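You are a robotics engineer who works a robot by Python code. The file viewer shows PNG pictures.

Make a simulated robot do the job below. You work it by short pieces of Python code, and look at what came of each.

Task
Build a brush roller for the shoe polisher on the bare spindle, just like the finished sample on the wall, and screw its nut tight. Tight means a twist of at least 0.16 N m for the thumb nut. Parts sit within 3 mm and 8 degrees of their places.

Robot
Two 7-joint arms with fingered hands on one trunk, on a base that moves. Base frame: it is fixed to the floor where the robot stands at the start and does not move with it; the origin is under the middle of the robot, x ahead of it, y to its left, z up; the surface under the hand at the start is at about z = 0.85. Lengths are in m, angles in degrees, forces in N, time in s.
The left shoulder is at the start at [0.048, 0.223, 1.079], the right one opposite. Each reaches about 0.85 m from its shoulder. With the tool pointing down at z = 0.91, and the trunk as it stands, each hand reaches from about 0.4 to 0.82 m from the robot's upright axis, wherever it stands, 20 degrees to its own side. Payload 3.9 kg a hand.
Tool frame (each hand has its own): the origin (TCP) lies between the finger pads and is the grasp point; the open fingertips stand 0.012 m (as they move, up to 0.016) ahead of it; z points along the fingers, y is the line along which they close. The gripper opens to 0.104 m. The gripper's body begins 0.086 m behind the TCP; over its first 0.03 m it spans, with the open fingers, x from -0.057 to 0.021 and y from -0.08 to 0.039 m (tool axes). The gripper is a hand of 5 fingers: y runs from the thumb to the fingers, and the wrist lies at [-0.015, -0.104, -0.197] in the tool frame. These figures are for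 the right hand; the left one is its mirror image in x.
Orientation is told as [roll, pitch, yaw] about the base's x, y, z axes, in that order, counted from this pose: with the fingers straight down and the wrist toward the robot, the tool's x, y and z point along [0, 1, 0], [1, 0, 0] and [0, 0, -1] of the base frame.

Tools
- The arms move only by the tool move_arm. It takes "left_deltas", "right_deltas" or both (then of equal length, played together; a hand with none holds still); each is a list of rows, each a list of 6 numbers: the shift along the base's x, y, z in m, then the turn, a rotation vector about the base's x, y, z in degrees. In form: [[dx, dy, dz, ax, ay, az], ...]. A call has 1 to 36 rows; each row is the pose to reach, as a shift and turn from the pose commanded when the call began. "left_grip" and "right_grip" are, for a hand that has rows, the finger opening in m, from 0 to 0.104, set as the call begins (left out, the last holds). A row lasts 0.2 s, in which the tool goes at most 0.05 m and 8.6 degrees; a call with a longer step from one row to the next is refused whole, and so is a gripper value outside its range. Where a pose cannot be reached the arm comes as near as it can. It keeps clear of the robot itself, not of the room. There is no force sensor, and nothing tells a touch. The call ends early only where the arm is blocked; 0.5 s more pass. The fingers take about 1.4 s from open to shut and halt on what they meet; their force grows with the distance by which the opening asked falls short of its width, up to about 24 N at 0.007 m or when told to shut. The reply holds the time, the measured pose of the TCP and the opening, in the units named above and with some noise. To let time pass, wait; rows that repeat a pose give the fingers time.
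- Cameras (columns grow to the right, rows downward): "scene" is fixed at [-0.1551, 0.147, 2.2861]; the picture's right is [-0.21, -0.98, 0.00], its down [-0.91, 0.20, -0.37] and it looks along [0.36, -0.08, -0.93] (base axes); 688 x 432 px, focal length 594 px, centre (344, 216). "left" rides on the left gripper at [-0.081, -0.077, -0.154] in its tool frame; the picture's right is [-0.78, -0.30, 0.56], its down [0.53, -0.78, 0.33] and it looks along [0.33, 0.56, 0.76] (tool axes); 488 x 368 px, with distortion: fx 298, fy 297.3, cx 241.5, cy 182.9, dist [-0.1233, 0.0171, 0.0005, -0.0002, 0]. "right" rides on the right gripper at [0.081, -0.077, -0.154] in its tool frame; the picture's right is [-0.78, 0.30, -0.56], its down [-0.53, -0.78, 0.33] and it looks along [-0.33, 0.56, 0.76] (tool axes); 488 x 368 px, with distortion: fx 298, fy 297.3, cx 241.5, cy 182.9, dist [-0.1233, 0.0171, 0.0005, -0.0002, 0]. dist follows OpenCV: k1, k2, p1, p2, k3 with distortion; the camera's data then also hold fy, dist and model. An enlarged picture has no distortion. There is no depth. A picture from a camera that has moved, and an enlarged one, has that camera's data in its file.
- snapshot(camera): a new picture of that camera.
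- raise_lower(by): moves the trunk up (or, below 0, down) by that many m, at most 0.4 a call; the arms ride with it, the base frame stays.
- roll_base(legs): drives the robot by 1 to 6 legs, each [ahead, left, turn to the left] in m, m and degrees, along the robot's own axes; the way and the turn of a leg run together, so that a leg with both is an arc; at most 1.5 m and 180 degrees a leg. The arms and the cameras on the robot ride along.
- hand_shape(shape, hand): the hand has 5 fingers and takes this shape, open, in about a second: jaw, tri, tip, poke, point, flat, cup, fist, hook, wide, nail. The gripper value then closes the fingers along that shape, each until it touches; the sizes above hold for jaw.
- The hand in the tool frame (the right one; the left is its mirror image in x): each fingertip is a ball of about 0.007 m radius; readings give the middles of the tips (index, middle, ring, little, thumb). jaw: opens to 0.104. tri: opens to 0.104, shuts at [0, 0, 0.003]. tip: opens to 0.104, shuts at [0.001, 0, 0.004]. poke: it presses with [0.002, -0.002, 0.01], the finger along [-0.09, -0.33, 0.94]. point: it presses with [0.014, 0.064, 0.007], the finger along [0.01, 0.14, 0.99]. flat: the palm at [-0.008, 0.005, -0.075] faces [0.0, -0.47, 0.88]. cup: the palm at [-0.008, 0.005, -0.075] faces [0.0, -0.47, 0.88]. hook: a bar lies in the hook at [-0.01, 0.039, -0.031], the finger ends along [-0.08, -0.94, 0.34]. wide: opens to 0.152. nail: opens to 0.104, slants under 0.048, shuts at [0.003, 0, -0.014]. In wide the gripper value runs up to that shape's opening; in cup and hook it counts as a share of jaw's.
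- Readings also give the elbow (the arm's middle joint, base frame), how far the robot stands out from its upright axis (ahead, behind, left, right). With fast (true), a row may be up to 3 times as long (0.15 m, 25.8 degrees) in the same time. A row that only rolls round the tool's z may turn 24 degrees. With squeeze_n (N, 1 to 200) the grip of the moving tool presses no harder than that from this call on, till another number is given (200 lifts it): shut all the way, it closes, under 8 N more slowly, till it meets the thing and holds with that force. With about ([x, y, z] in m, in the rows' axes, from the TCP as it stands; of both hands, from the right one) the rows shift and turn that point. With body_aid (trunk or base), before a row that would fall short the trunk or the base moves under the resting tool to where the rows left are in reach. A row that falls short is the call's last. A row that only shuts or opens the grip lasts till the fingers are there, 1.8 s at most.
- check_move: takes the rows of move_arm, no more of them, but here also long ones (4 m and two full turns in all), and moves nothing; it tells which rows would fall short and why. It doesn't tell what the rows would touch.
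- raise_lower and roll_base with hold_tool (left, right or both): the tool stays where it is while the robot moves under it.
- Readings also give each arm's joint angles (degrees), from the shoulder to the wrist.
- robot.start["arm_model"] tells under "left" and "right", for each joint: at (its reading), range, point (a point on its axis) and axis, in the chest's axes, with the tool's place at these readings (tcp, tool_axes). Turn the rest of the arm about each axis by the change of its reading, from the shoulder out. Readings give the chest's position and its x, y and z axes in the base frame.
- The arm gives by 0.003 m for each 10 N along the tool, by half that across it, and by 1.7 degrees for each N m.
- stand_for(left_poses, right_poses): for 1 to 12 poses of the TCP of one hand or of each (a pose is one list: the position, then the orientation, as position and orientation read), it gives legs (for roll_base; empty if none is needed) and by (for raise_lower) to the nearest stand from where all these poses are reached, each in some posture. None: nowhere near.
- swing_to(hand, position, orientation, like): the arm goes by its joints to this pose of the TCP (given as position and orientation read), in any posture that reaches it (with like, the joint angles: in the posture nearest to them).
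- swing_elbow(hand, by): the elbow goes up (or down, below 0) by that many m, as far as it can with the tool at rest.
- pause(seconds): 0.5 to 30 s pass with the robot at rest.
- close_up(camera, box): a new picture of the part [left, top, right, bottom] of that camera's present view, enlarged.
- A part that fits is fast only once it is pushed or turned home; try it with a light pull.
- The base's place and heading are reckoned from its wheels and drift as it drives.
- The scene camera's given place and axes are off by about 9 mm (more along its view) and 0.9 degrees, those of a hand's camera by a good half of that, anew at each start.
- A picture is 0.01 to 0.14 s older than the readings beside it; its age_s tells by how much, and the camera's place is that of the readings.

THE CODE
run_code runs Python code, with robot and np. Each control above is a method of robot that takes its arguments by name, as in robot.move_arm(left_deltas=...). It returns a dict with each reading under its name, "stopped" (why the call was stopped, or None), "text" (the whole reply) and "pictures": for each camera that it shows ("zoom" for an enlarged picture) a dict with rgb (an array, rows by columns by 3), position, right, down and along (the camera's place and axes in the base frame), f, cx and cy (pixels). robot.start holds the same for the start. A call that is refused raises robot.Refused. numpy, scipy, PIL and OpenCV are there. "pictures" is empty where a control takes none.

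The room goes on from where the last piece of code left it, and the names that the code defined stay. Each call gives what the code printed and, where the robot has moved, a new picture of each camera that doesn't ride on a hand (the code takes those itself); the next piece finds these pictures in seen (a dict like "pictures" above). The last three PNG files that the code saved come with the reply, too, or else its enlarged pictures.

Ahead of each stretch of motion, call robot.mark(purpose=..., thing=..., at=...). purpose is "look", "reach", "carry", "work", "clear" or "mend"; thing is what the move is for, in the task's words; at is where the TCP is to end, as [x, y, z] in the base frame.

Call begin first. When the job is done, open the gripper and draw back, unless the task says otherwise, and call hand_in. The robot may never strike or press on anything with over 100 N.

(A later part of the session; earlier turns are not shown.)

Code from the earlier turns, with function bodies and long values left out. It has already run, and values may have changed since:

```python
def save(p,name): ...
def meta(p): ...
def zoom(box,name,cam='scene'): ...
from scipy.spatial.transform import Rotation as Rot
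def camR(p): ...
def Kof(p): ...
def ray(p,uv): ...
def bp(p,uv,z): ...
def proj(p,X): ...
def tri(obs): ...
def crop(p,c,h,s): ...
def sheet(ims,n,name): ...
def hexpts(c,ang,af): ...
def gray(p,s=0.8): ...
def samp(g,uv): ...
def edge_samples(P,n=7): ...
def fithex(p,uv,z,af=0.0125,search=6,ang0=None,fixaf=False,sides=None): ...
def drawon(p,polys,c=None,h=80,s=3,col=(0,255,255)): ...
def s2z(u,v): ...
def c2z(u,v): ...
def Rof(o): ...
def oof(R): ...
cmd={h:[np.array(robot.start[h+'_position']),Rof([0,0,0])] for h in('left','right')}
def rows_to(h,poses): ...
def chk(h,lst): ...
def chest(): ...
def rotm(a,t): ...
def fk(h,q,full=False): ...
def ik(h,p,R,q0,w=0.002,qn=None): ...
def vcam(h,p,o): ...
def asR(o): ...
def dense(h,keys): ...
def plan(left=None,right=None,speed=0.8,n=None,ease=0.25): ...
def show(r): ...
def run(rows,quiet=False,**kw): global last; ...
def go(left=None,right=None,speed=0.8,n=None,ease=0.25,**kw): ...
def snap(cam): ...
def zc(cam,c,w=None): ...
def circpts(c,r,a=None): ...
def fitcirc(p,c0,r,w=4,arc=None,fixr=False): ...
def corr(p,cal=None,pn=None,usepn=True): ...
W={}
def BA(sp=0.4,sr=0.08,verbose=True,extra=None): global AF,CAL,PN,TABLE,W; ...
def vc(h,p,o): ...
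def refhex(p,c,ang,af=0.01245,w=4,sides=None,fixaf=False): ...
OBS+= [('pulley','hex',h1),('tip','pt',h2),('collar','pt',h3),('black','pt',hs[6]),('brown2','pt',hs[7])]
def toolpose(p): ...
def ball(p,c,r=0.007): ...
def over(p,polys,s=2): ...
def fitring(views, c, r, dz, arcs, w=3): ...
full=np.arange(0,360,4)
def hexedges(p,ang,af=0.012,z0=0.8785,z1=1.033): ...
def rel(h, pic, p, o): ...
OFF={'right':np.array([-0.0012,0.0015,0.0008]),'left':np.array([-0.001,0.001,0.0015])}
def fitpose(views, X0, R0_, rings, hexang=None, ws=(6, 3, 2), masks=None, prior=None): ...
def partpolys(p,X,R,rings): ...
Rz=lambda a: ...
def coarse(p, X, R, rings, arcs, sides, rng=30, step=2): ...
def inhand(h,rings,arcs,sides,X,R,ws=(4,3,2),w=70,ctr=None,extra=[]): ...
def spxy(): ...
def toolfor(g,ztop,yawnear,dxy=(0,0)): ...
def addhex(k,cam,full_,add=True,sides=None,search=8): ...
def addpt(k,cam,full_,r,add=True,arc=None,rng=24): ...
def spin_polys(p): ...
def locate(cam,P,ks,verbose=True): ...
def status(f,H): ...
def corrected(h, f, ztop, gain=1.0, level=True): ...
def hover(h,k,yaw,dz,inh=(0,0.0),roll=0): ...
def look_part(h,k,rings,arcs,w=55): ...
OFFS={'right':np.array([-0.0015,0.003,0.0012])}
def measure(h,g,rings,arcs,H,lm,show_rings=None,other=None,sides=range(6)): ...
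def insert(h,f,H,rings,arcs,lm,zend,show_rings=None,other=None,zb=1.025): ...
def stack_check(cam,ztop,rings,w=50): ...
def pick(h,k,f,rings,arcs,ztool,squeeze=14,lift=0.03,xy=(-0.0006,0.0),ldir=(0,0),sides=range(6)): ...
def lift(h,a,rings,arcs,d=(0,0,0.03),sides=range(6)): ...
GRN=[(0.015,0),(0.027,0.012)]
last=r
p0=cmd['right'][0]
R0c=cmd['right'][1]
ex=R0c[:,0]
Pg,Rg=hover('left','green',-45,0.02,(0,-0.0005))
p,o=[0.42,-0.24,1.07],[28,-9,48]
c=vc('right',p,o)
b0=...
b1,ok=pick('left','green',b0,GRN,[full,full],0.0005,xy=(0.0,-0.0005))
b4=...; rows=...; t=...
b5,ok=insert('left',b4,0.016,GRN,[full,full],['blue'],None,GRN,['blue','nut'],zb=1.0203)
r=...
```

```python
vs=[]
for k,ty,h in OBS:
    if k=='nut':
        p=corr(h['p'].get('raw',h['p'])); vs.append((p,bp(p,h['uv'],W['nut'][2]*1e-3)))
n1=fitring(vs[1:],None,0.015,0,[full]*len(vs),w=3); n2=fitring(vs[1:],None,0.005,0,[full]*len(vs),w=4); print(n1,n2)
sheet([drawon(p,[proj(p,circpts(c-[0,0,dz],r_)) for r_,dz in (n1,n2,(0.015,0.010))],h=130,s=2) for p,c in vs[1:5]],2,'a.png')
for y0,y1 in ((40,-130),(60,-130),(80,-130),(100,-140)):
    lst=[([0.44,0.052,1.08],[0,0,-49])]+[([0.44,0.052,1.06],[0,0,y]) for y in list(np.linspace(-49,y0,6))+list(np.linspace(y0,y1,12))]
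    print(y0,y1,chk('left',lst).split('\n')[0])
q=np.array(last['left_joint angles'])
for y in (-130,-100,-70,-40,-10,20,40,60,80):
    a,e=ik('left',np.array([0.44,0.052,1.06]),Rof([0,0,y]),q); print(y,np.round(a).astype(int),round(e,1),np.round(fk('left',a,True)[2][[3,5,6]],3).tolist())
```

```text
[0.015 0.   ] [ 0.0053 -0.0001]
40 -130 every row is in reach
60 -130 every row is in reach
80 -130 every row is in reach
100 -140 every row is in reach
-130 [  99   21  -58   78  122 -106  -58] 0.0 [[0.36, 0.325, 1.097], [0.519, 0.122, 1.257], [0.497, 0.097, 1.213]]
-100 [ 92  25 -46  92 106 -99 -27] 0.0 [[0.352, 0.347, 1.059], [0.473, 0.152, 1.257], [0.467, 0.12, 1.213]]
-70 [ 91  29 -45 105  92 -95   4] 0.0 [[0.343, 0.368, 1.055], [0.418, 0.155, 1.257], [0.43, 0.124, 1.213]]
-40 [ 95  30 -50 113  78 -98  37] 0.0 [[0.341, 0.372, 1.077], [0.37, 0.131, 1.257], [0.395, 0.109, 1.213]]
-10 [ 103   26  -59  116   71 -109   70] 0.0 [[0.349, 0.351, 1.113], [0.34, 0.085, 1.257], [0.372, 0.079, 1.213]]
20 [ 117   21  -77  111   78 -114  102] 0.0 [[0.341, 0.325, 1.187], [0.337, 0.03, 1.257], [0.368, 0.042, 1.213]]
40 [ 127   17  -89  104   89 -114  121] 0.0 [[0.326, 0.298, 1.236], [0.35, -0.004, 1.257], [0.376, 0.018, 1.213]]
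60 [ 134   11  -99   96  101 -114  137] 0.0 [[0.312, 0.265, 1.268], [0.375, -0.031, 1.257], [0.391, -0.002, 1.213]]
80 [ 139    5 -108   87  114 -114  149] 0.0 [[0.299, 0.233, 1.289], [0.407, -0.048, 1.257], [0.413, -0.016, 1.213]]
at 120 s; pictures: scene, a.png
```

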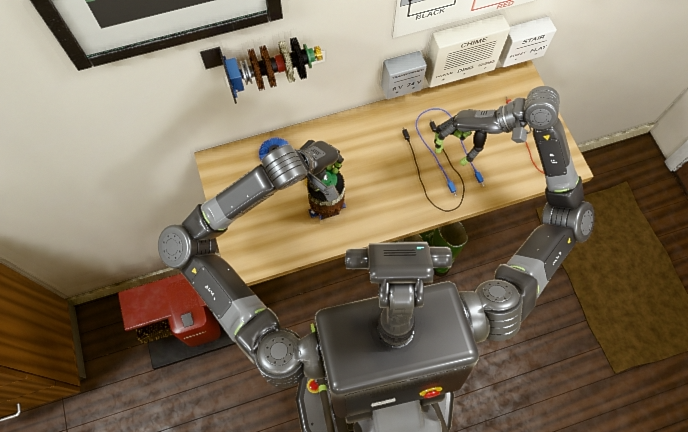

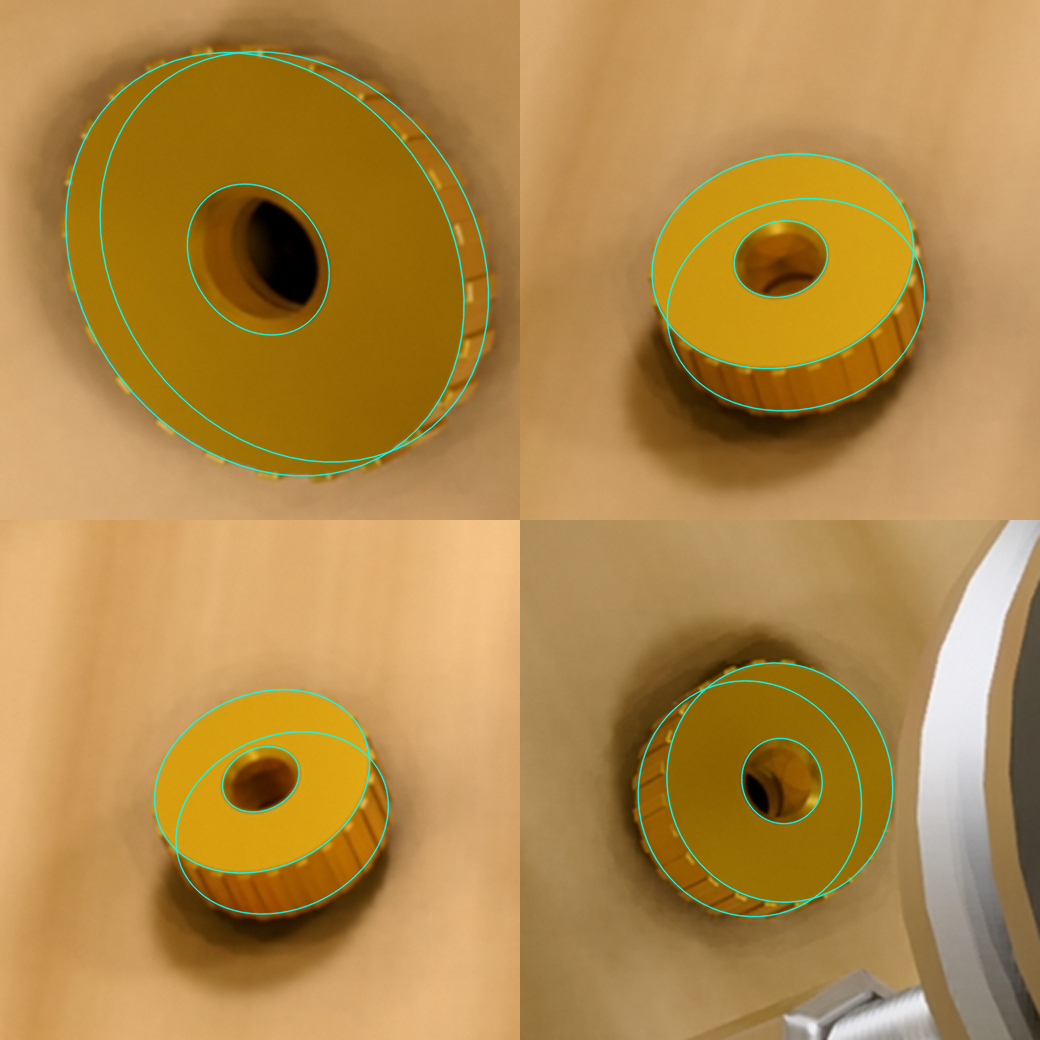

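```python
NUT=[(0.015,0),(0.0053,0)]
def look_nut(X,w=50,arcs=None,cam='left'):
    P=snap(cam); tp,tR=toolpose(P); p=corr(zc(cam,proj(corr(P),X),w=w)); arcs=arcs or [full,full]
    X1=coarse(p,np.array(X),np.eye(3),NUT,arcs,None); f=fitpose([(p,arcs,None)],X1,np.eye(3),NUT,ws=(5,3,2))
    f.update(tp=tp,tR=tR,p=p,P=P,Xt=tR.T@(f['X']-tp),im=over(p,[proj(p,f['X']+circpts([0,0,-dz],r_)@f['R'].T) for r_,dz in NUT+[(0.015,0.01)]],1))
    print('nut',f['X'],'axis',np.round(np.degrees(f['R'][:2,2]),1),'in tool',np.round(f['Xt']*1e3,1),'rms',round(f['rms'],2),'inl',round(f['inl'],2),'| tool',tp,np.round(oof(tR),1))
    return f
p0=cmd['left'][0]; R0c=cmd['left'][1]; ex=R0c[:,0]
OFF['left']=np.array([-0.001,0.0015,0.0018])
P,Rg=hover('left','nut',-79,0.02,(0,-0.0005))
rows=plan(left=[(p0+0.004*ex+[0,0,0.018],R0c),(p0+0.035*ex+[0.005,-0.003,0.032],Rof([0,0,-56])),([0.522,0.081,1.045],[0,0,-75]),([0.528,0.081,0.98],[0,0,-79]),(P+[0.003,0.001,0.03],Rg),(P,Rg)],speed=0.6)
t=robot.check_move(**rows)['text']; print(t[:60],len(rows['left_deltas'])); print(np.round(np.array(rows['left_deltas'])+np.r_[p0,0,0,-49],3))
```

```text
every row is in reach
left fingertips at the last pose, as n 14
[[  0.444   0.055   1.052   0.      0.    -49.   ]
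 [  0.457   0.064   1.063  -0.138  -0.04  -51.54 ]
 [  0.471   0.072   1.067  -0.274  -0.079 -55.209]
 [  0.484   0.075   1.066  -0.284  -0.078 -59.323]
 [  0.497   0.078   1.063  -0.287  -0.068 -63.879]
 [  0.509   0.08    1.058  -0.29   -0.053 -68.79 ]
 [  0.52    0.081   1.048  -0.291  -0.036 -73.898]
 [  0.526   0.081   1.021  -0.293  -0.027 -77.309]
 [  0.528   0.081   0.993  -0.293  -0.024 -78.631]
 [  0.528   0.081   0.966  -0.293  -0.024 -78.821]
 [  0.526   0.08    0.942  -0.293  -0.024 -78.821]
 [  0.524   0.079   0.921  -0.293  -0.024 -78.821]
 [  0.523   0.078   0.902  -0.293  -0.024 -78.821]
 [  0.521   0.078   0.884  -0.293  -0.024 -78.821]]
at 120 s; pictures: scene
```

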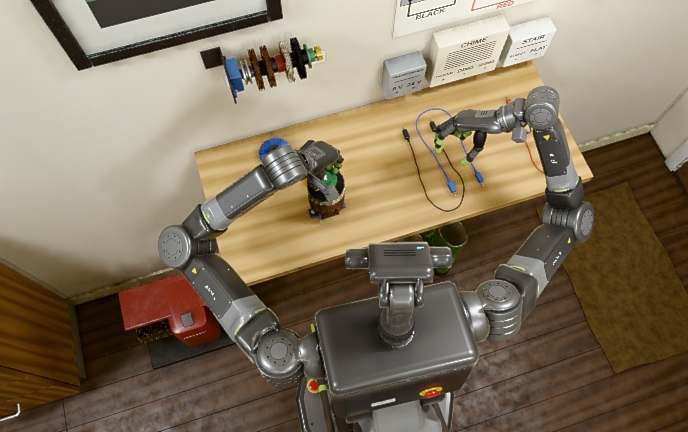

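```python
robot.mark(purpose='reach',thing='thumb nut',at=[0.5196,0.0797,0.865])
r=run(rows); print(r['left_fingertips'])
n0=look_nut(W['nut'][:3]*1e-3); Pr=snap('right'); pr=corr(zc('right',(185,110),w=75)); s=corr(zc('scene',(312,175)))
sheet([n0['im'],pr,s],2,'a.png')
```

```text
left [0.5198, 0.078, 0.8862] [0.1, 0.0, -79.0] open 0.0444 err mm [-0.9  0.3  2.2] q [72.8, 31.7, -51.6, 92.4, 85.7, -81.2, -27.8]
right [0.4195, -0.2391, 1.071] [28.0, -8.8, 47.9] open 0.0465 err mm [-0.5  0.9  1. ] q [65.9, 52.8, -13.5, 101.8, -68.8, 97.6, -172.2]
t 123.8 stopped None base [-0.0022, 0.0003, -0.1] chest [0.0112, -0.0011, 1.082]
[[-0.0087, 0.0293, 0.0046], [0.0098, 0.0296, 0.0037], [0.0249, -0.0062, -0.0564], [0.0362, -0.0086, -0.0623], [0.0002, -0.0304, 0.0026]]
nut [0.4304 0.1424 1.033 ] axis [-0. -0.] in tool [ -74.1  -81.2 -148.3] rms 0.0 inl 1.0 | tool [0.5187 0.0771 0.8846] [  0.1   0.2 -79.1]
at 124 s; pictures: scene, a.png
```

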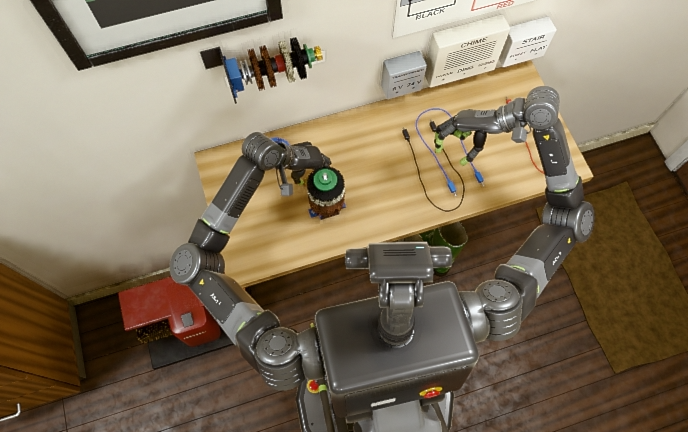

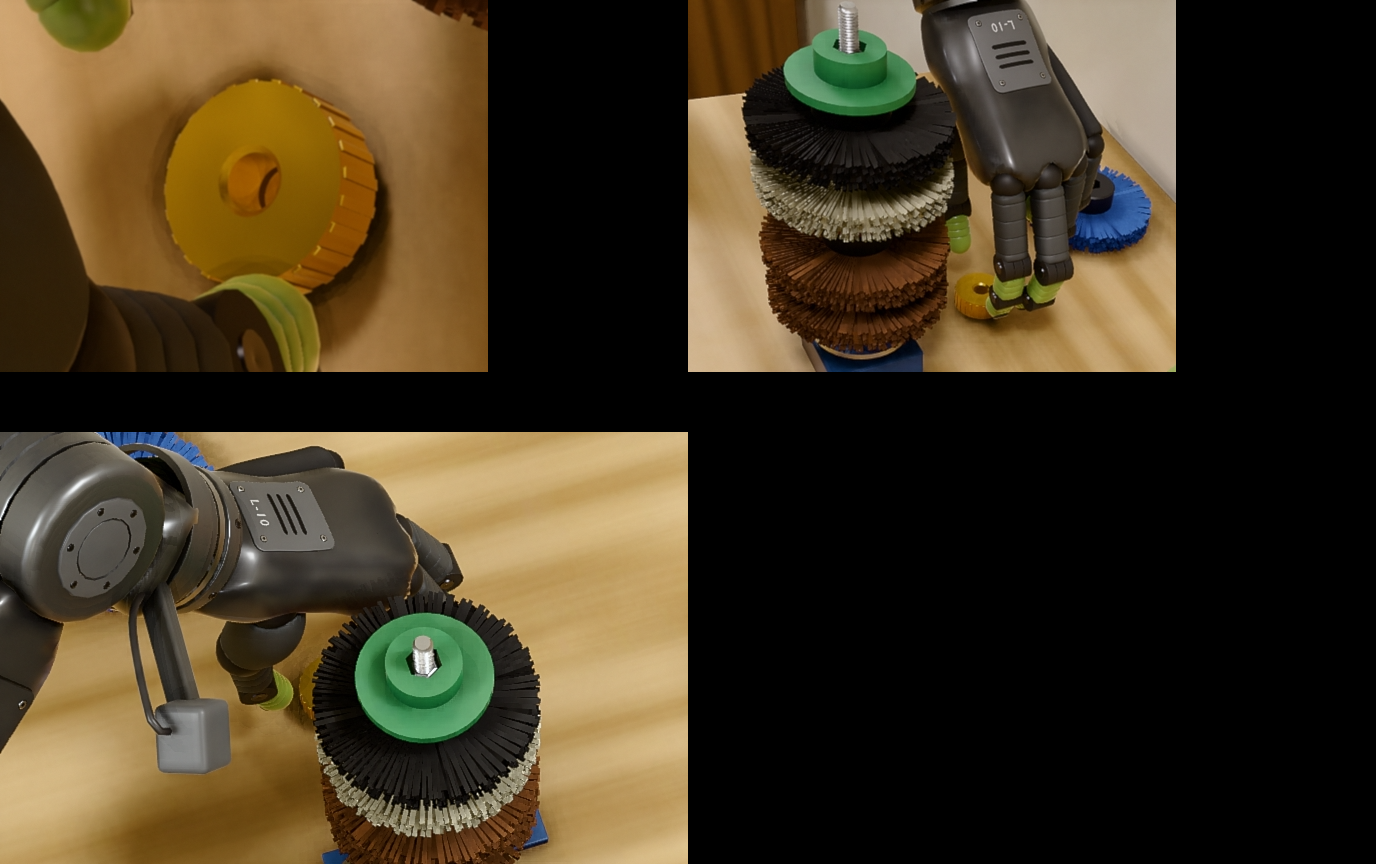

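```python
def look_nut(X,w=50,arcs=None,cam='left',rng=40):
    P=snap(cam); tp,tR=toolpose(P); p=corr(zc(cam,proj(corr(P),X),w=w)); arcs=arcs or [full,full]
    X1=coarse(p,np.array(X),np.eye(3),NUT,arcs,None,rng=rng)
    f=fitpose([(p,arcs,None)],X1,np.eye(3),NUT,ws=(5,3,2),prior=lambda Y,R:np.r_[np.full(50,R[1,0]*100),np.tile((Y-X1)*10,5)])
    f.update(tp=tp,tR=tR,p=p,P=P,Xt=tR.T@(f['X']-tp),im=over(p,[proj(p,f['X']+circpts([0,0,-dz],r_)@f['R'].T) for r_,dz in NUT+[(0.015,0.01)]],1))
    print('nut',f['X'],'axis',np.round(np.degrees(f['R'][:2,2]),1),'in tool',np.round(f['Xt']*1e3,1),'rms',round(f['rms'],2),'inl',round(f['inl'],2),'| tool',tp,np.round(oof(tR),1))
    return f
n0=look_nut(W['nut'][:3]*1e-3); print('plane',n0['tR'].T@(bp(n0['p'],proj(n0['p'],n0['X']),0.8658)-n0['tp'])*1e3); sheet([n0['im']],1,'a.png')
```

```text
nut [0.5166 0.0808 0.8688] axis [ 0.4 -1.5] in tool [-1.3 -3.9 15.8] rms 0.31 inl 0.76 | tool [0.5187 0.0771 0.8846] [  0.1   0.2 -79.1]
plane [ 0.0292 -2.4521 18.8083]
at 124 s; pictures: a.png
```

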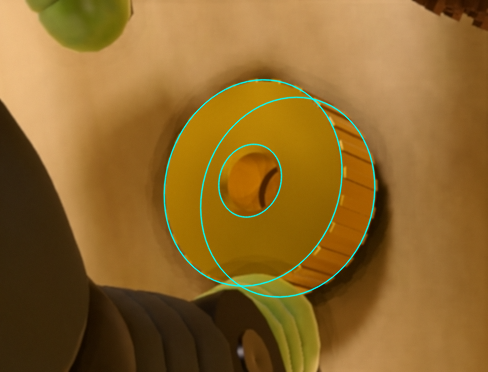

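```python
NUT=[(0.01523,0),(0.0053,0)]
Rg=cmd['left'][1]
r=go(left=[(cmd['left'][0]+n0['tR']@np.array([0.0,-0.002,0.0208]),Rg)],n=3,quiet=True); print(r['left_position'])
n1=look_nut(W['nut'][:3]*1e-3); pl_=n1['tR'].T@(bp(n1['p'],proj(n1['p'],n1['X']),0.8658)-n1['tp']); print('plane',pl_*1e3)
if np.linalg.norm(pl_[:2])<0.004 and n1['rms']<0.6:
    r=run({'left_deltas':[[0]*6]},quiet=True,left_grip=0.0,squeeze_n=14); print('open',r['left_opening'])
    robot.mark(purpose='carry',thing='thumb nut onto the thread',at=[0.44,0.052,1.065])
    r=run({'left_deltas':[list(np.r_[np.array([0.003,0,0.03])*s,0,0,0]) for s in(0.03,0.3,0.7,1.0)]},quiet=True); print(r['left_opening'],r['left_fingertips'])
    tp,tR=toolpose(snap('left')); n2=look_nut(tp+tR@pl_); sheet([n1['im'],n2['im']],2,'a.png')
else: sheet([n1['im']],1,'a.png')
```

```text
[0.5197, 0.0798, 0.8655]
nut [0.5181 0.0797 0.8687] axis [ 0.6 -2.1] in tool [-1.1  0.  -2.9] rms 0.33 inl 0.74 | tool [0.5192 0.0799 0.8659] [  0.2   0.1 -79. ]
plane [0.3559 1.6394 0.0832]
open 0.0232
0.0232 [[-0.0088, 0.0185, 0.0044], [0.0089, 0.0181, 0.0042], [0.0256, -0.0048, -0.0655], [0.0369, -0.0066, -0.071], [-0.0011, -0.0193, 0.0022]]
nut [0.5223 0.0793 0.8952] axis [ 1.1 -1.2] in tool [ 0.2  1.8 -0.2] rms 0.33 inl 0.68 | tool [0.5217 0.0809 0.895 ] [  0.1   0.2 -79. ]
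at 127 s; pictures: scene, a.png
```

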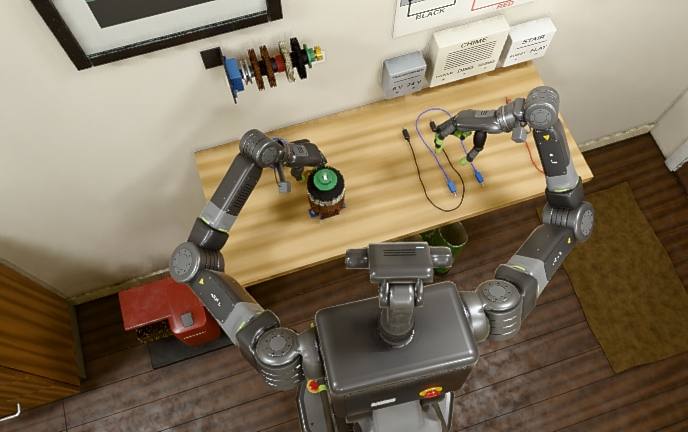

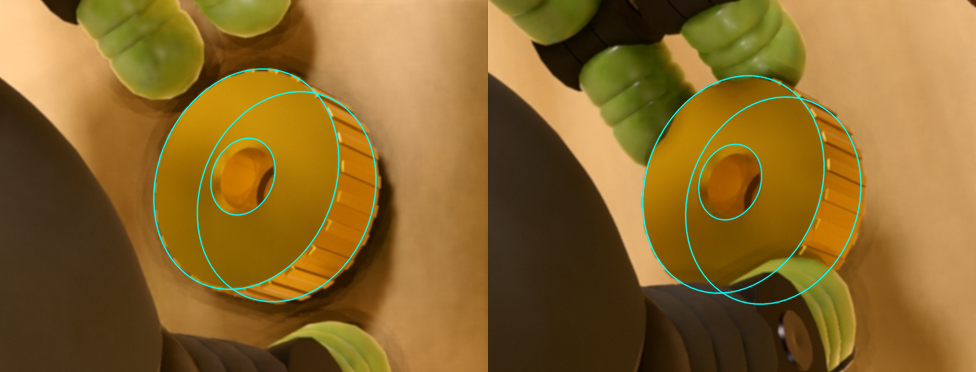

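```python
Rt=Rof([0,0,20]); Xt=np.array([0.0,0.0012,-0.001])
P=np.r_[spxy(),1.0548+0.016+0.007]-Rt@Xt-OFFS['left']
rows=plan(left=[([0.528,0.081,0.97],[0,0,-78]),([0.52,0.079,1.04],[0,0,-66]),([0.485,0.068,1.085],[0,0,-35]),([0.45,0.056,1.088],[0,0,2]),(P,Rt)],speed=0.9,ease=0.15)
t=robot.check_move(**rows)['text']; print(t[:60],len(rows['left_deltas']))
def nut2(X,w=45,rw=22,show=True,arcsL=None):
    Pl=snap('left'); tp,tR=toolpose(Pl); Pr=snap('right')
    pl=corr(zc('left',proj(corr(Pl),X),w=w)); pr=corr(zc('right',proj(corr(Pr),np.array(X)-[0,0,0.012]),w=rw))
    X1=coarse(pl,np.array(X),np.eye(3),NUT,[full,full],None,rng=40)
    f=fitpose([(pl,[full,full],None)],X1,np.eye(3),NUT,ws=(5,3,2),prior=lambda Y,R:np.r_[np.full(50,R[1,0]*100),np.tile((Y-X1)*10,5)])
    f.update(tp=tp,tR=tR,pl=pl,pr=pr,Pl=Pl,Pr=Pr,Xt=tR.T@(f['X']-tp))
    print('nut',f['X'],'axis',np.round(np.degrees(f['R'][:2,2]),1),'in tool',np.round(f['Xt']*1e3,1),'rms',round(f['rms'],2),'| tool',tp,np.round(oof(tR),1))
    if show: sheet([over(q,[proj(q,f['X']+circpts([0,0,-dz],r_)@f['R'].T) for r_,dz in NUT+[(0.015,0.01)]]+spin_polys(q)[1:]+[proj(q,circpts([*spxy(),1.037],0.015))],2) for q in(pl,pr)],2,'a.png')
    return f
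if 'every row' in t:
    r=run(rows); Pr=snap('right'); locate('right',Pr,['blue'])
    tp,tR=toolpose(snap('left')); n3=nut2(tp+tR@Xt)
```

```text
every row is in reach
left fingertips at the last pose, as n 17
left [0.4395, 0.0514, 1.0758] [0.2, 0.1, 20.2] open 0.0226 err mm [-0.6  0.6  0.5] q [129.8, 22.8, -87.1, 109.3, 86.9, -104.6, 102.6]
right [0.4199, -0.2396, 1.0706] [28.0, -8.7, 47.9] open 0.0465 err mm [-0.1  0.4  0.6] q [66.2, 52.7, -13.6, 101.7, -68.9, 97.7, -172.1]
t 131.3 stopped None base [-0.0022, 0.0003, -0.1] chest [0.01, -0.0028, 1.082]
  lm blue [ 0.03 -1.12] 0.1
  pose fix right [-0.14 -0.17 -0.05 -0.04  0.03  0.01]
nut [0.4413 0.0539 1.0752] axis [1.  2.1] in tool [1.3 1.7 0.7] rms 0.27 | tool [0.4402 0.052  1.0759] [ 0.2  0.  20.3]
at 131 s; pictures: scene, a.png
```

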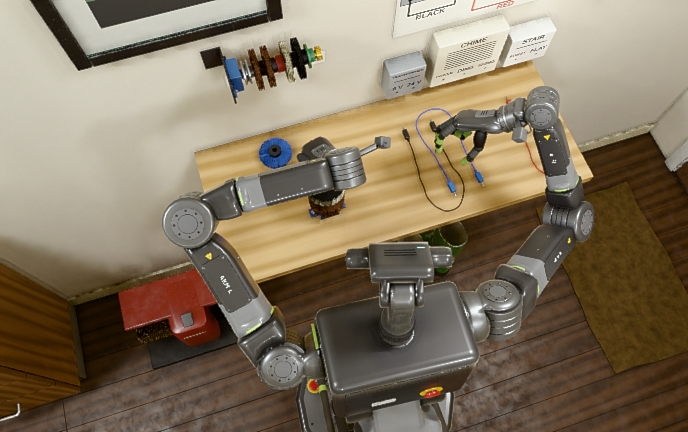

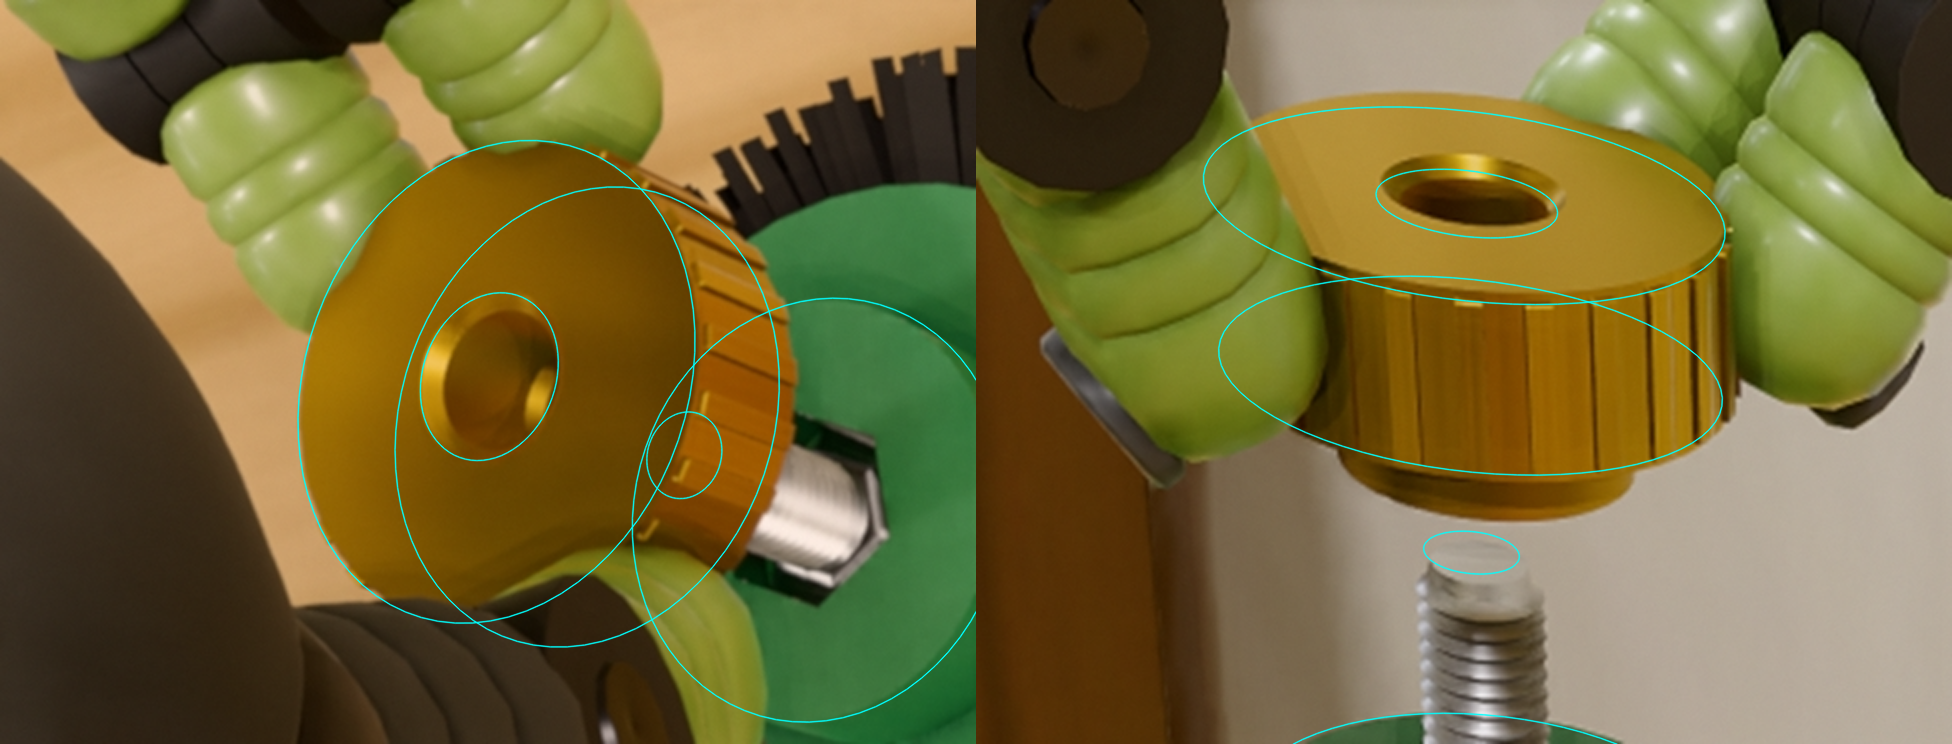

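```python
pr=n3['pr']; pl=n3['pl']
ht=fitcirc(pr,bp(pr,((1478-976)/2,553/2),1.0548),0.0029,w=3,fixr=True); print('tip seen',ht['c'],ht['rms'])
hg=fitcirc(pl,np.r_[spxy(),1.037],0.015,w=8,fixr=True,arc=np.r_[-130:-20:3.]); print('green',hg['c'],hg['rms'])
def shiftcam(p,X,uv):
    v=ray(p,uv)[0]; d=X-p['position']; return dict(p,position=p['position']+(d-(d@v)*v))
pr2=shiftcam(pr,np.r_[spxy(),1.0548],ht['uv']); print(pr2['position']-pr['position'])
NUT=[(0.015,0),(0.0053,0)]
X0=tri([(pl,(490/2,376/2)),(pr2,((1472-976)/2,189/2))]); print(X0)
f=fitpose([(pl,[full,full],None),(pr2,[np.r_[0:140:3,250:360:3],full],None)],X0[0],np.eye(3),NUT,ws=(4,3,2),prior=lambda Y,R:np.full(50,R[1,0]*100))
print(f['X'],np.degrees(f['R'][:2,2]),f['rms'],f['inl'],'in tool',n3['tR'].T@(f['X']-n3['tp']))
sheet([over(q,[proj(q,f['X']+circpts([0,0,-dz],r_)@f['R'].T) for r_,dz in NUT+[(0.015,0.01),(0.009,0.016)]]+spin_polys(q)+[proj(q,circpts([*spxy(),1.037],0.015))],2) for q in(pl,pr2)],2,'a.png')
```

```text
tip seen [0.4403 0.0506 1.0548] 0.3416111221021819
green [0.4402 0.0527 1.037 ] 0.5262682858186082
[-0.0004  0.0003  0.0005]
(array([0.4407, 0.0524, 1.0773]), [0.0001, 0.0001])
[0.4408 0.0524 1.0772] [-0.0467  1.4628] 0.4391638668037184 0.7157622739018088 in tool [ 0.0002  0.0007 -0.0014]
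at 131 s; pictures: a.png
```

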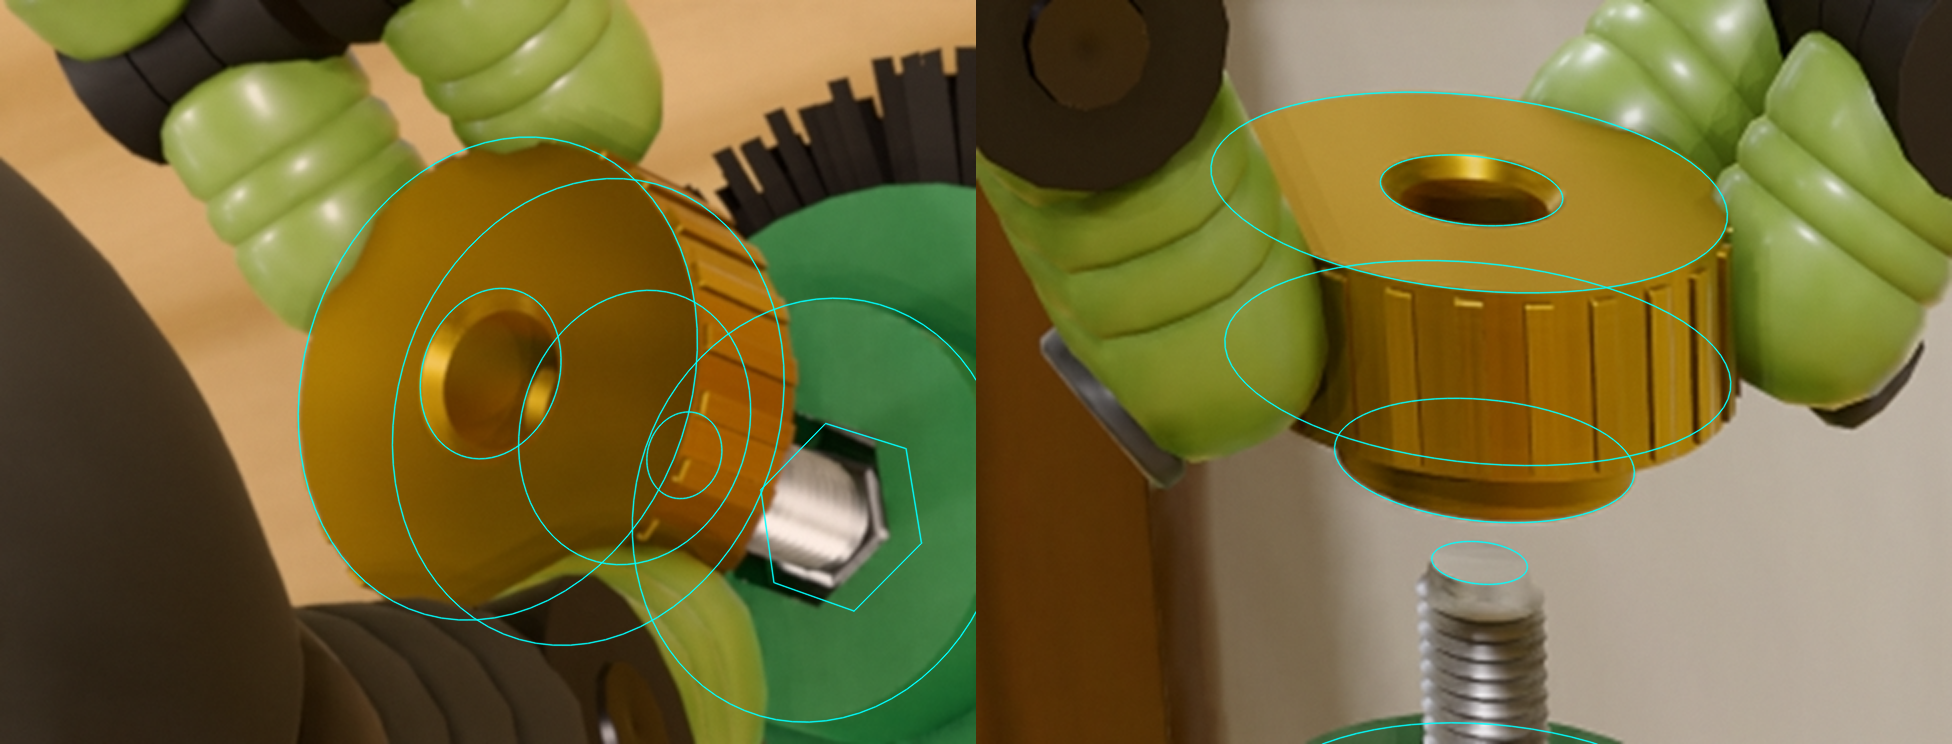

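```python
dR=Rot.from_rotvec(np.radians([1.2,0,0])).as_matrix(); print(dR@f['R'][:,2])
r=go(left=[(cmd['left'][0]+[-0.0005,-0.0003,-0.011],dR@cmd['left'][1])],n=4,ease=0.1)
def nutview(z,name='a.png',extra=None):
    # the nut's height from the right camera (its hole's rim on the spindle axis), relative to the green hub's top
    Pr=snap('right'); pr=corr(zc('right',proj(corr(Pr),np.r_[spxy(),1.052]),w=22)); Pl=snap('left'); tp,tR=toolpose(Pl); pl=corr(zc('left',proj(corr(Pl),np.r_[spxy(),z]),w=45))
    ims=[over(pl,[],2),over(pr,[proj(pr,circpts([*spxy(),z-dz],r_)) for r_,dz in NUT]+[proj(pr,circpts([*spxy(),1.037],0.015))],2)]
    sheet(ims,2,name); return pl,pr,tp,tR
pl,pr,tp,tR=nutview(1.066); print(tp,r['left_fingertips'])
```

```text
[-0.0008  0.0046  1.    ]
left [0.4392, 0.0521, 1.0672] [0.9, -0.5, 20.2] open 0.0226 err mm [-0.4  1.6  2.9] q [131.9, 22.5, -91.7, 110.6, 87.9, -101.1, 104.0]
right [0.4193, -0.2391, 1.0709] [28.0, -8.8, 47.9] open 0.0465 err mm [-0.7  0.9  0.9] q [65.5, 52.7, -13.6, 101.8, -69.0, 97.4, -172.4]
t 132.5 stopped None base [-0.0022, 0.0003, -0.1] chest [0.0098, -0.0005, 1.0846]
[0.4398 0.0517 1.066 ] [[-0.0088, 0.0185, 0.0044], [0.0089, 0.0181, 0.0042], [0.0265, -0.004, -0.0647], [0.0369, -0.0066, -0.071], [-0.0002, -0.0192, 0.0031]]
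at 133 s; pictures: scene, a.png
```

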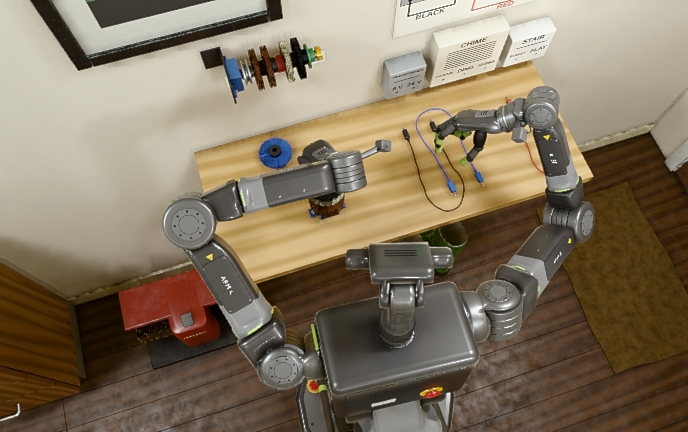

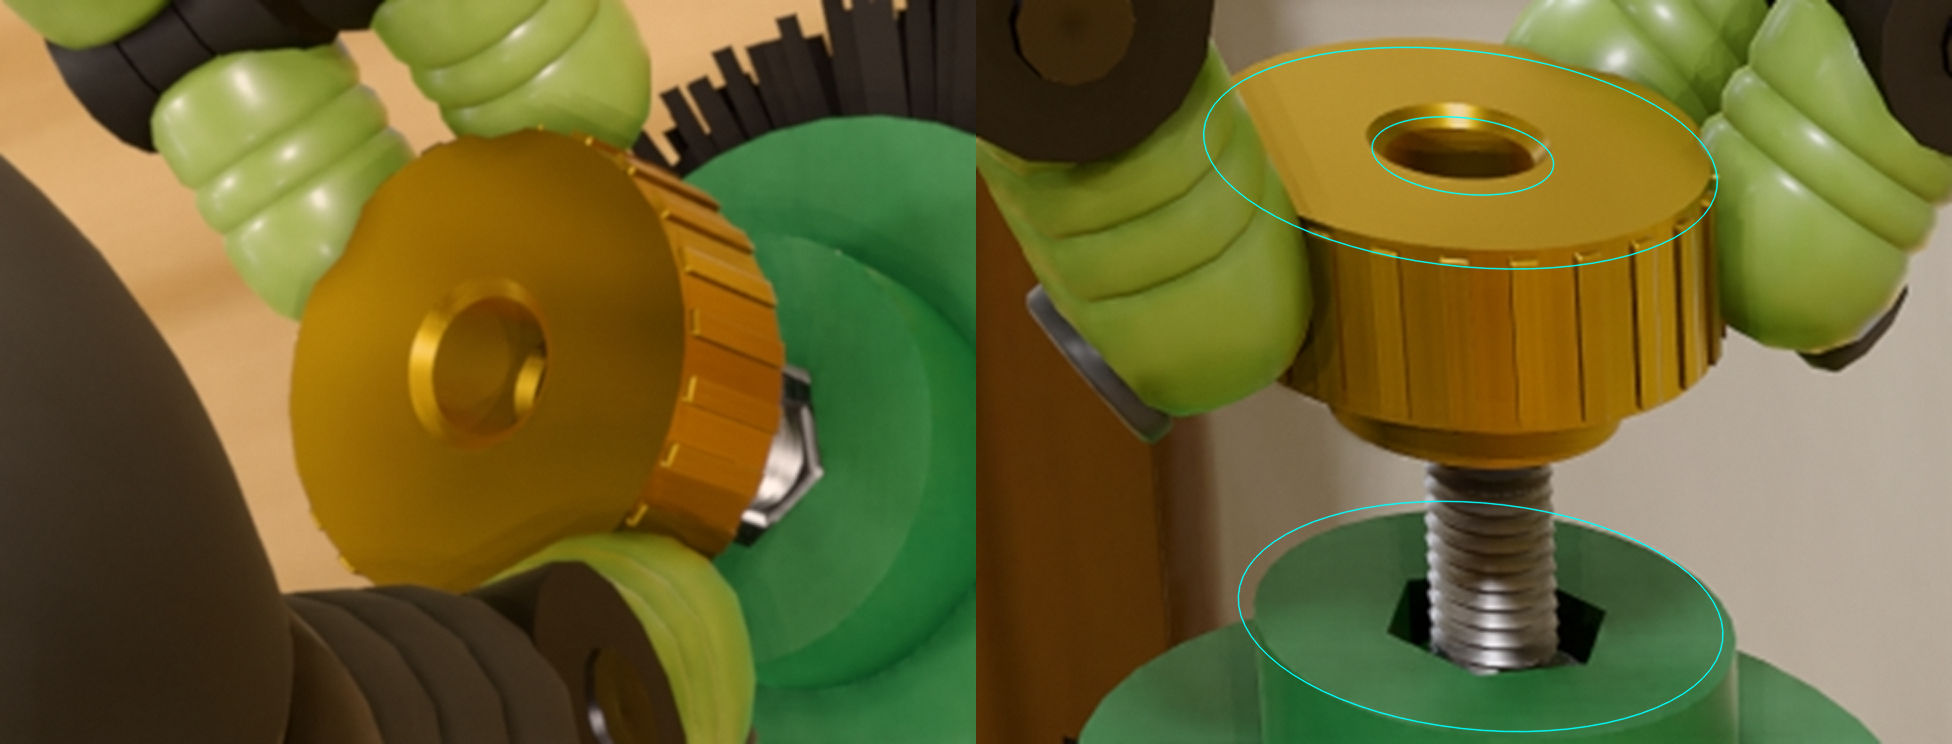

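```python
GZ=1.0368
def nutz(z,name='a.png',show=True,zr=0.004):
    Pr=snap('right'); pr=corr(zc('right',proj(corr(Pr),np.r_[spxy(),1.048]),w=22))
    G=np.r_[spxy(),GZ]; gr=[(0.015,0),(0.027,0.012),(0.015,0.012)]; ga=[np.r_[-200:20:3.],np.r_[-190:-20:3.],np.r_[-180:-30:3.]]
    X=coarse(pr,G,np.eye(3),gr,ga,None,rng=16,step=1); pr=shiftcam(pr,G,proj(pr,X))
    na=[np.r_[-150:-50:3.],full]; X=coarse(pr,np.r_[spxy(),z],np.eye(3),NUT,na,None,rng=int(zr*8000),step=1); uv=proj(pr,X)
    v=ray(pr,uv)[0]; o=pr['position']; t=((spxy()-o[:2])@v[:2])/(v[:2]@v[:2]); Y=o+t*v
    Pl=snap('left'); tp,tR=toolpose(Pl); pl=corr(zc('left',proj(corr(Pl),Y),w=45))
    print('nut top over flange %.2f mm, sideways %.2f mm | tool'%((Y[2]-GZ)*1e3,(Y[0]-spxy()[0])*1e3),tp,np.round(oof(tR),1))
    if show: sheet([over(pl,[],1),over(pr,[proj(pr,circpts(Y-[0,0,dz],r_)) for r_,dz in NUT]+[proj(pr,circpts(G,0.015))],1)],2,name)
    return dict(Y=Y,pl=pl,pr=pr,tp=tp,tR=tR)
m0=nutz(1.067,show=False)
r=go(left=[(cmd['left'][0]+[0.0008,0.0,-0.004],cmd['left'][1])],n=2,ease=0.0)
m1=nutz(1.065)
```

```text
nut top over flange 30.44 mm, sideways -1.16 mm | tool [0.4398 0.0517 1.066 ] [ 0.9 -0.4 20.3]
left [0.4396, 0.0519, 1.063] [0.9, -0.4, 20.2] open 0.0226 err mm [-0.8  1.4  2.7] q [131.5, 22.6, -91.9, 111.0, 87.5, -100.8, 104.3]
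right [0.4195, -0.2393, 1.0708] [28.0, -8.8, 47.9] open 0.0465 err mm [-0.5  0.7  0.8] q [65.6, 52.7, -13.6, 101.7, -69.0, 97.4, -172.4]
t 133.4 stopped None base [-0.0022, 0.0003, -0.1] chest [0.0099, -0.0005, 1.0844]
nut top over flange 25.72 mm, sideways -0.59 mm | tool [0.4399 0.0527 1.0615] [ 0.9 -0.3 20.2]
at 133 s; pictures: scene, a.png
```

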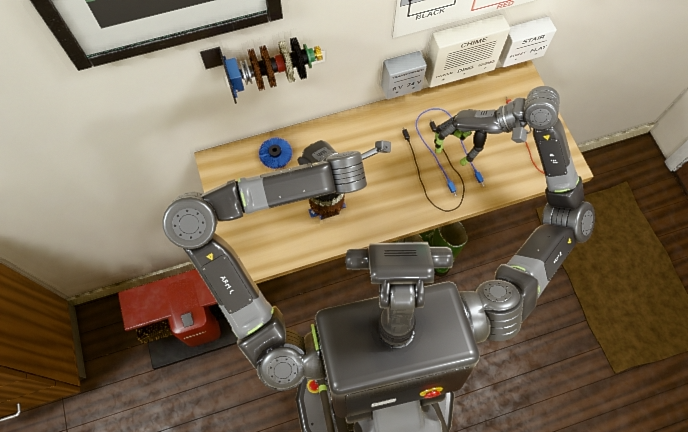

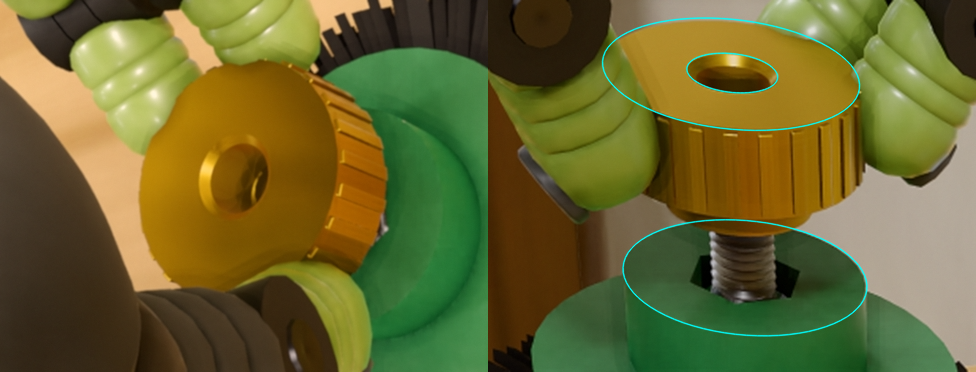

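```python
r=go(left=[(cmd['left'][0]+[0.0003,0.0,-0.005],cmd['left'][1])],n=2,ease=0.0)
m2=nutz(1.059); print(r['left_fingertips'])
```

```text
left [0.4396, 0.0524, 1.0591] [0.8, -0.5, 20.2] open 0.023 err mm [-1.1  1.9  3.8] q [131.1, 22.6, -92.2, 111.4, 87.0, -100.7, 104.8]
right [0.4194, -0.2392, 1.0709] [28.0, -8.8, 47.9] open 0.0465 err mm [-0.6  0.8  0.9] q [65.6, 52.7, -13.6, 101.7, -69.0, 97.4, -172.4]
t 134.1 stopped None base [-0.0022, 0.0003, -0.1] chest [0.0097, -0.0005, 1.0845]
nut top over flange 21.99 mm, sideways -0.11 mm | tool [0.4393 0.0519 1.0575] [ 0.7 -0.4 20.2]
[[-0.0088, 0.0185, 0.0044], [0.0089, 0.0181, 0.0042], [0.0265, -0.004, -0.0647], [0.0369, -0.0066, -0.071], [0.0002, -0.0192, 0.0031]]
at 134 s; pictures: scene, a.png
```

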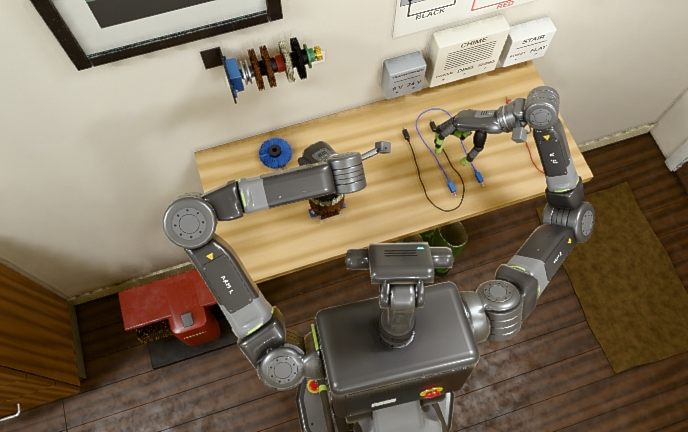

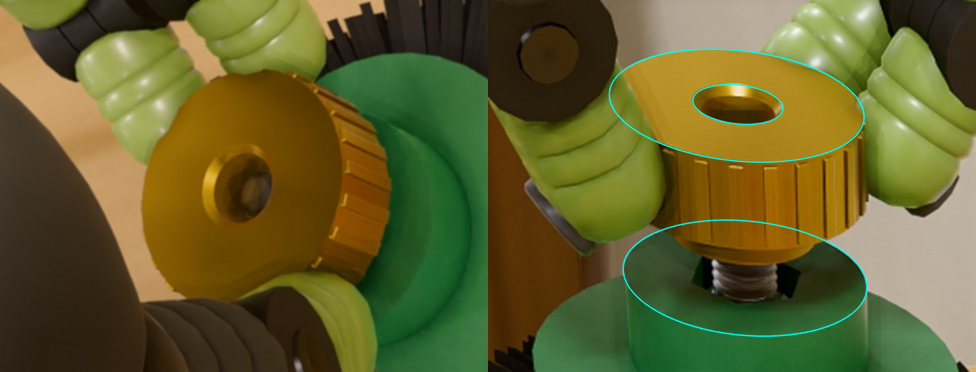

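```python
robot.mark(purpose='work',thing='thumb nut: screw it down clockwise',at=[0.44,0.052,1.053])
n=18; t=np.arange(1,n+1)/n
ctr=np.r_[spxy(),0]-np.r_[m2['tp'][:2],0]; ctr=m2['tR']@np.array([0.0002,0.0005,0]); ctr[2]=0
rows=[list(np.r_[ctr-Rz(-150*s)@ctr+[0,0,-0.0012*min(1,3*s)-0.0005*s],0,0,-150*s]) for s in t]
print(robot.check_move(left_deltas=rows)['text'][:60])
r=run({'left_deltas':rows}); print(r['left_fingertips'])
m3=nutz(1.058)
```

```text
every row is in reach
left fingertips at the last pose, as n
left [0.4397, 0.0528, 1.0582] [1.4, -0.5, -129.9] open 0.0221 err mm [-1.5  1.4  4.6] q [104.9, 25.3, -67.9, 80.2, 128.3, -99.6, -62.2]
right [0.4194, -0.2395, 1.071] [27.9, -8.9, 47.8] open 0.0465 err mm [-0.6  0.5  1. ] q [66.2, 52.7, -13.6, 101.7, -68.9, 97.7, -172.1]
t 138.0 stopped None base [-0.0022, 0.0003, -0.1] chest [0.0095, -0.0011, 1.0812]
[[-0.0082, 0.018, 0.0045], [0.0091, 0.0161, 0.005], [0.0265, -0.004, -0.0647], [0.0369, -0.0066, -0.071], [0.0002, -0.0192, 0.0031]]
nut top over flange 21.55 mm, sideways -0.01 mm | tool [0.4383 0.0522 1.0567] [   1.4   -0.5 -129.9]
at 138 s; pictures: scene, a.png
```

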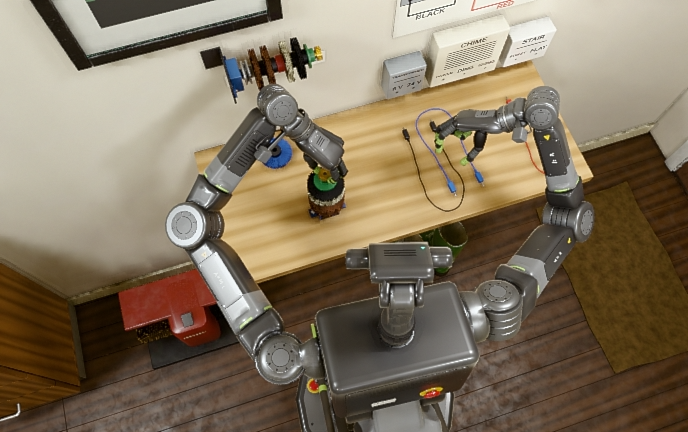

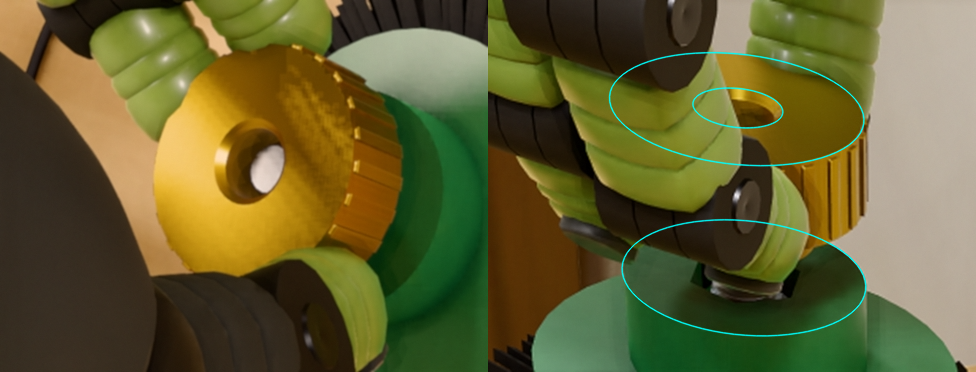

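```python
Y0,Y1=80.,-130.
def stroke_rows(a,b,dz,step,lead=1,fix=None):
    n=int(np.ceil(abs(b-a)/step*1.12)); t=np.arange(1,n+1)/n; u=t-0.12*np.sin(2*np.pi*t)/(2*np.pi)
    p0=cmd['left'][0] if fix is None else fix
    poses=[tuple(cmd['left'])]*lead
    if fix is not None: poses.append((fix,Rof([0,0,a+np.sign(b-a)*6]))); a=a+np.sign(b-a)*6
    poses+=[(p0+[0,0,dz*s],Rof([0,0,a+(b-a)*s])) for s in u]
    return rows_to('left',poses)
fix=np.r_[spxy()+[0.0011,-0.0011],1.0553]; print(cmd['left'][0],oof(cmd['left'][1]))
back=stroke_rows(Y1,Y0,0,20,fix=fix); print(np.round(back,4))
try: print(robot.check_move(left_deltas=back)['text'][:300])
except Exception as e: print(e)
```

```text
[0.4412 0.0514 1.0536] [   1.1277   -0.4104 -130.004 ]
[[   0.        0.        0.        0.        0.        0.    ]
 [   0.0001   -0.0006    0.0017    1.0069    0.6539    5.9998]
 [   0.0001   -0.0006    0.0017    0.9173    0.7842   21.0512]
 [   0.0001   -0.0006    0.0017    0.8118    0.9116   36.6245]
 [   0.0001   -0.0006    0.0017    0.6857    1.038    53.1019]
 [   0.0001   -0.0006    0.0017    0.5344    1.1625   70.6231]
 [   0.0001   -0.0006    0.0017    0.3548    1.2817   89.0484]
 [   0.0001   -0.0006    0.0017    0.1461    1.3903  107.9955]
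 [   0.0001   -0.0006    0.0017   -0.09      1.4831  126.9425]
 [   0.0001   -0.0006    0.0017   -0.3502    1.5557  145.3673]
 [   0.0001   -0.0006    0.0017   -0.6308    1.6055  162.8879]
 [   0.0001   -0.0006    0.0017   -0.9303    1.6318  179.3643]
 [   0.0001   -0.0006    0.0017    1.0606   -1.3835 -165.0436]
 [   0.0001   -0.0006    0.0017    1.1499   -1.1499 -149.9929]]
left hand would fall short: row 13, 14 (row 13: joint 6, 7 at its end (1 is at the shoulder); short by 0.002 m and 76.0 degrees; another posture of the arm reaches the last pose; with body_aid the robot looks for a place from which the rows are in reach)
left fingertips at the last pose, as now bent
at 138 s; pictures: scene
```

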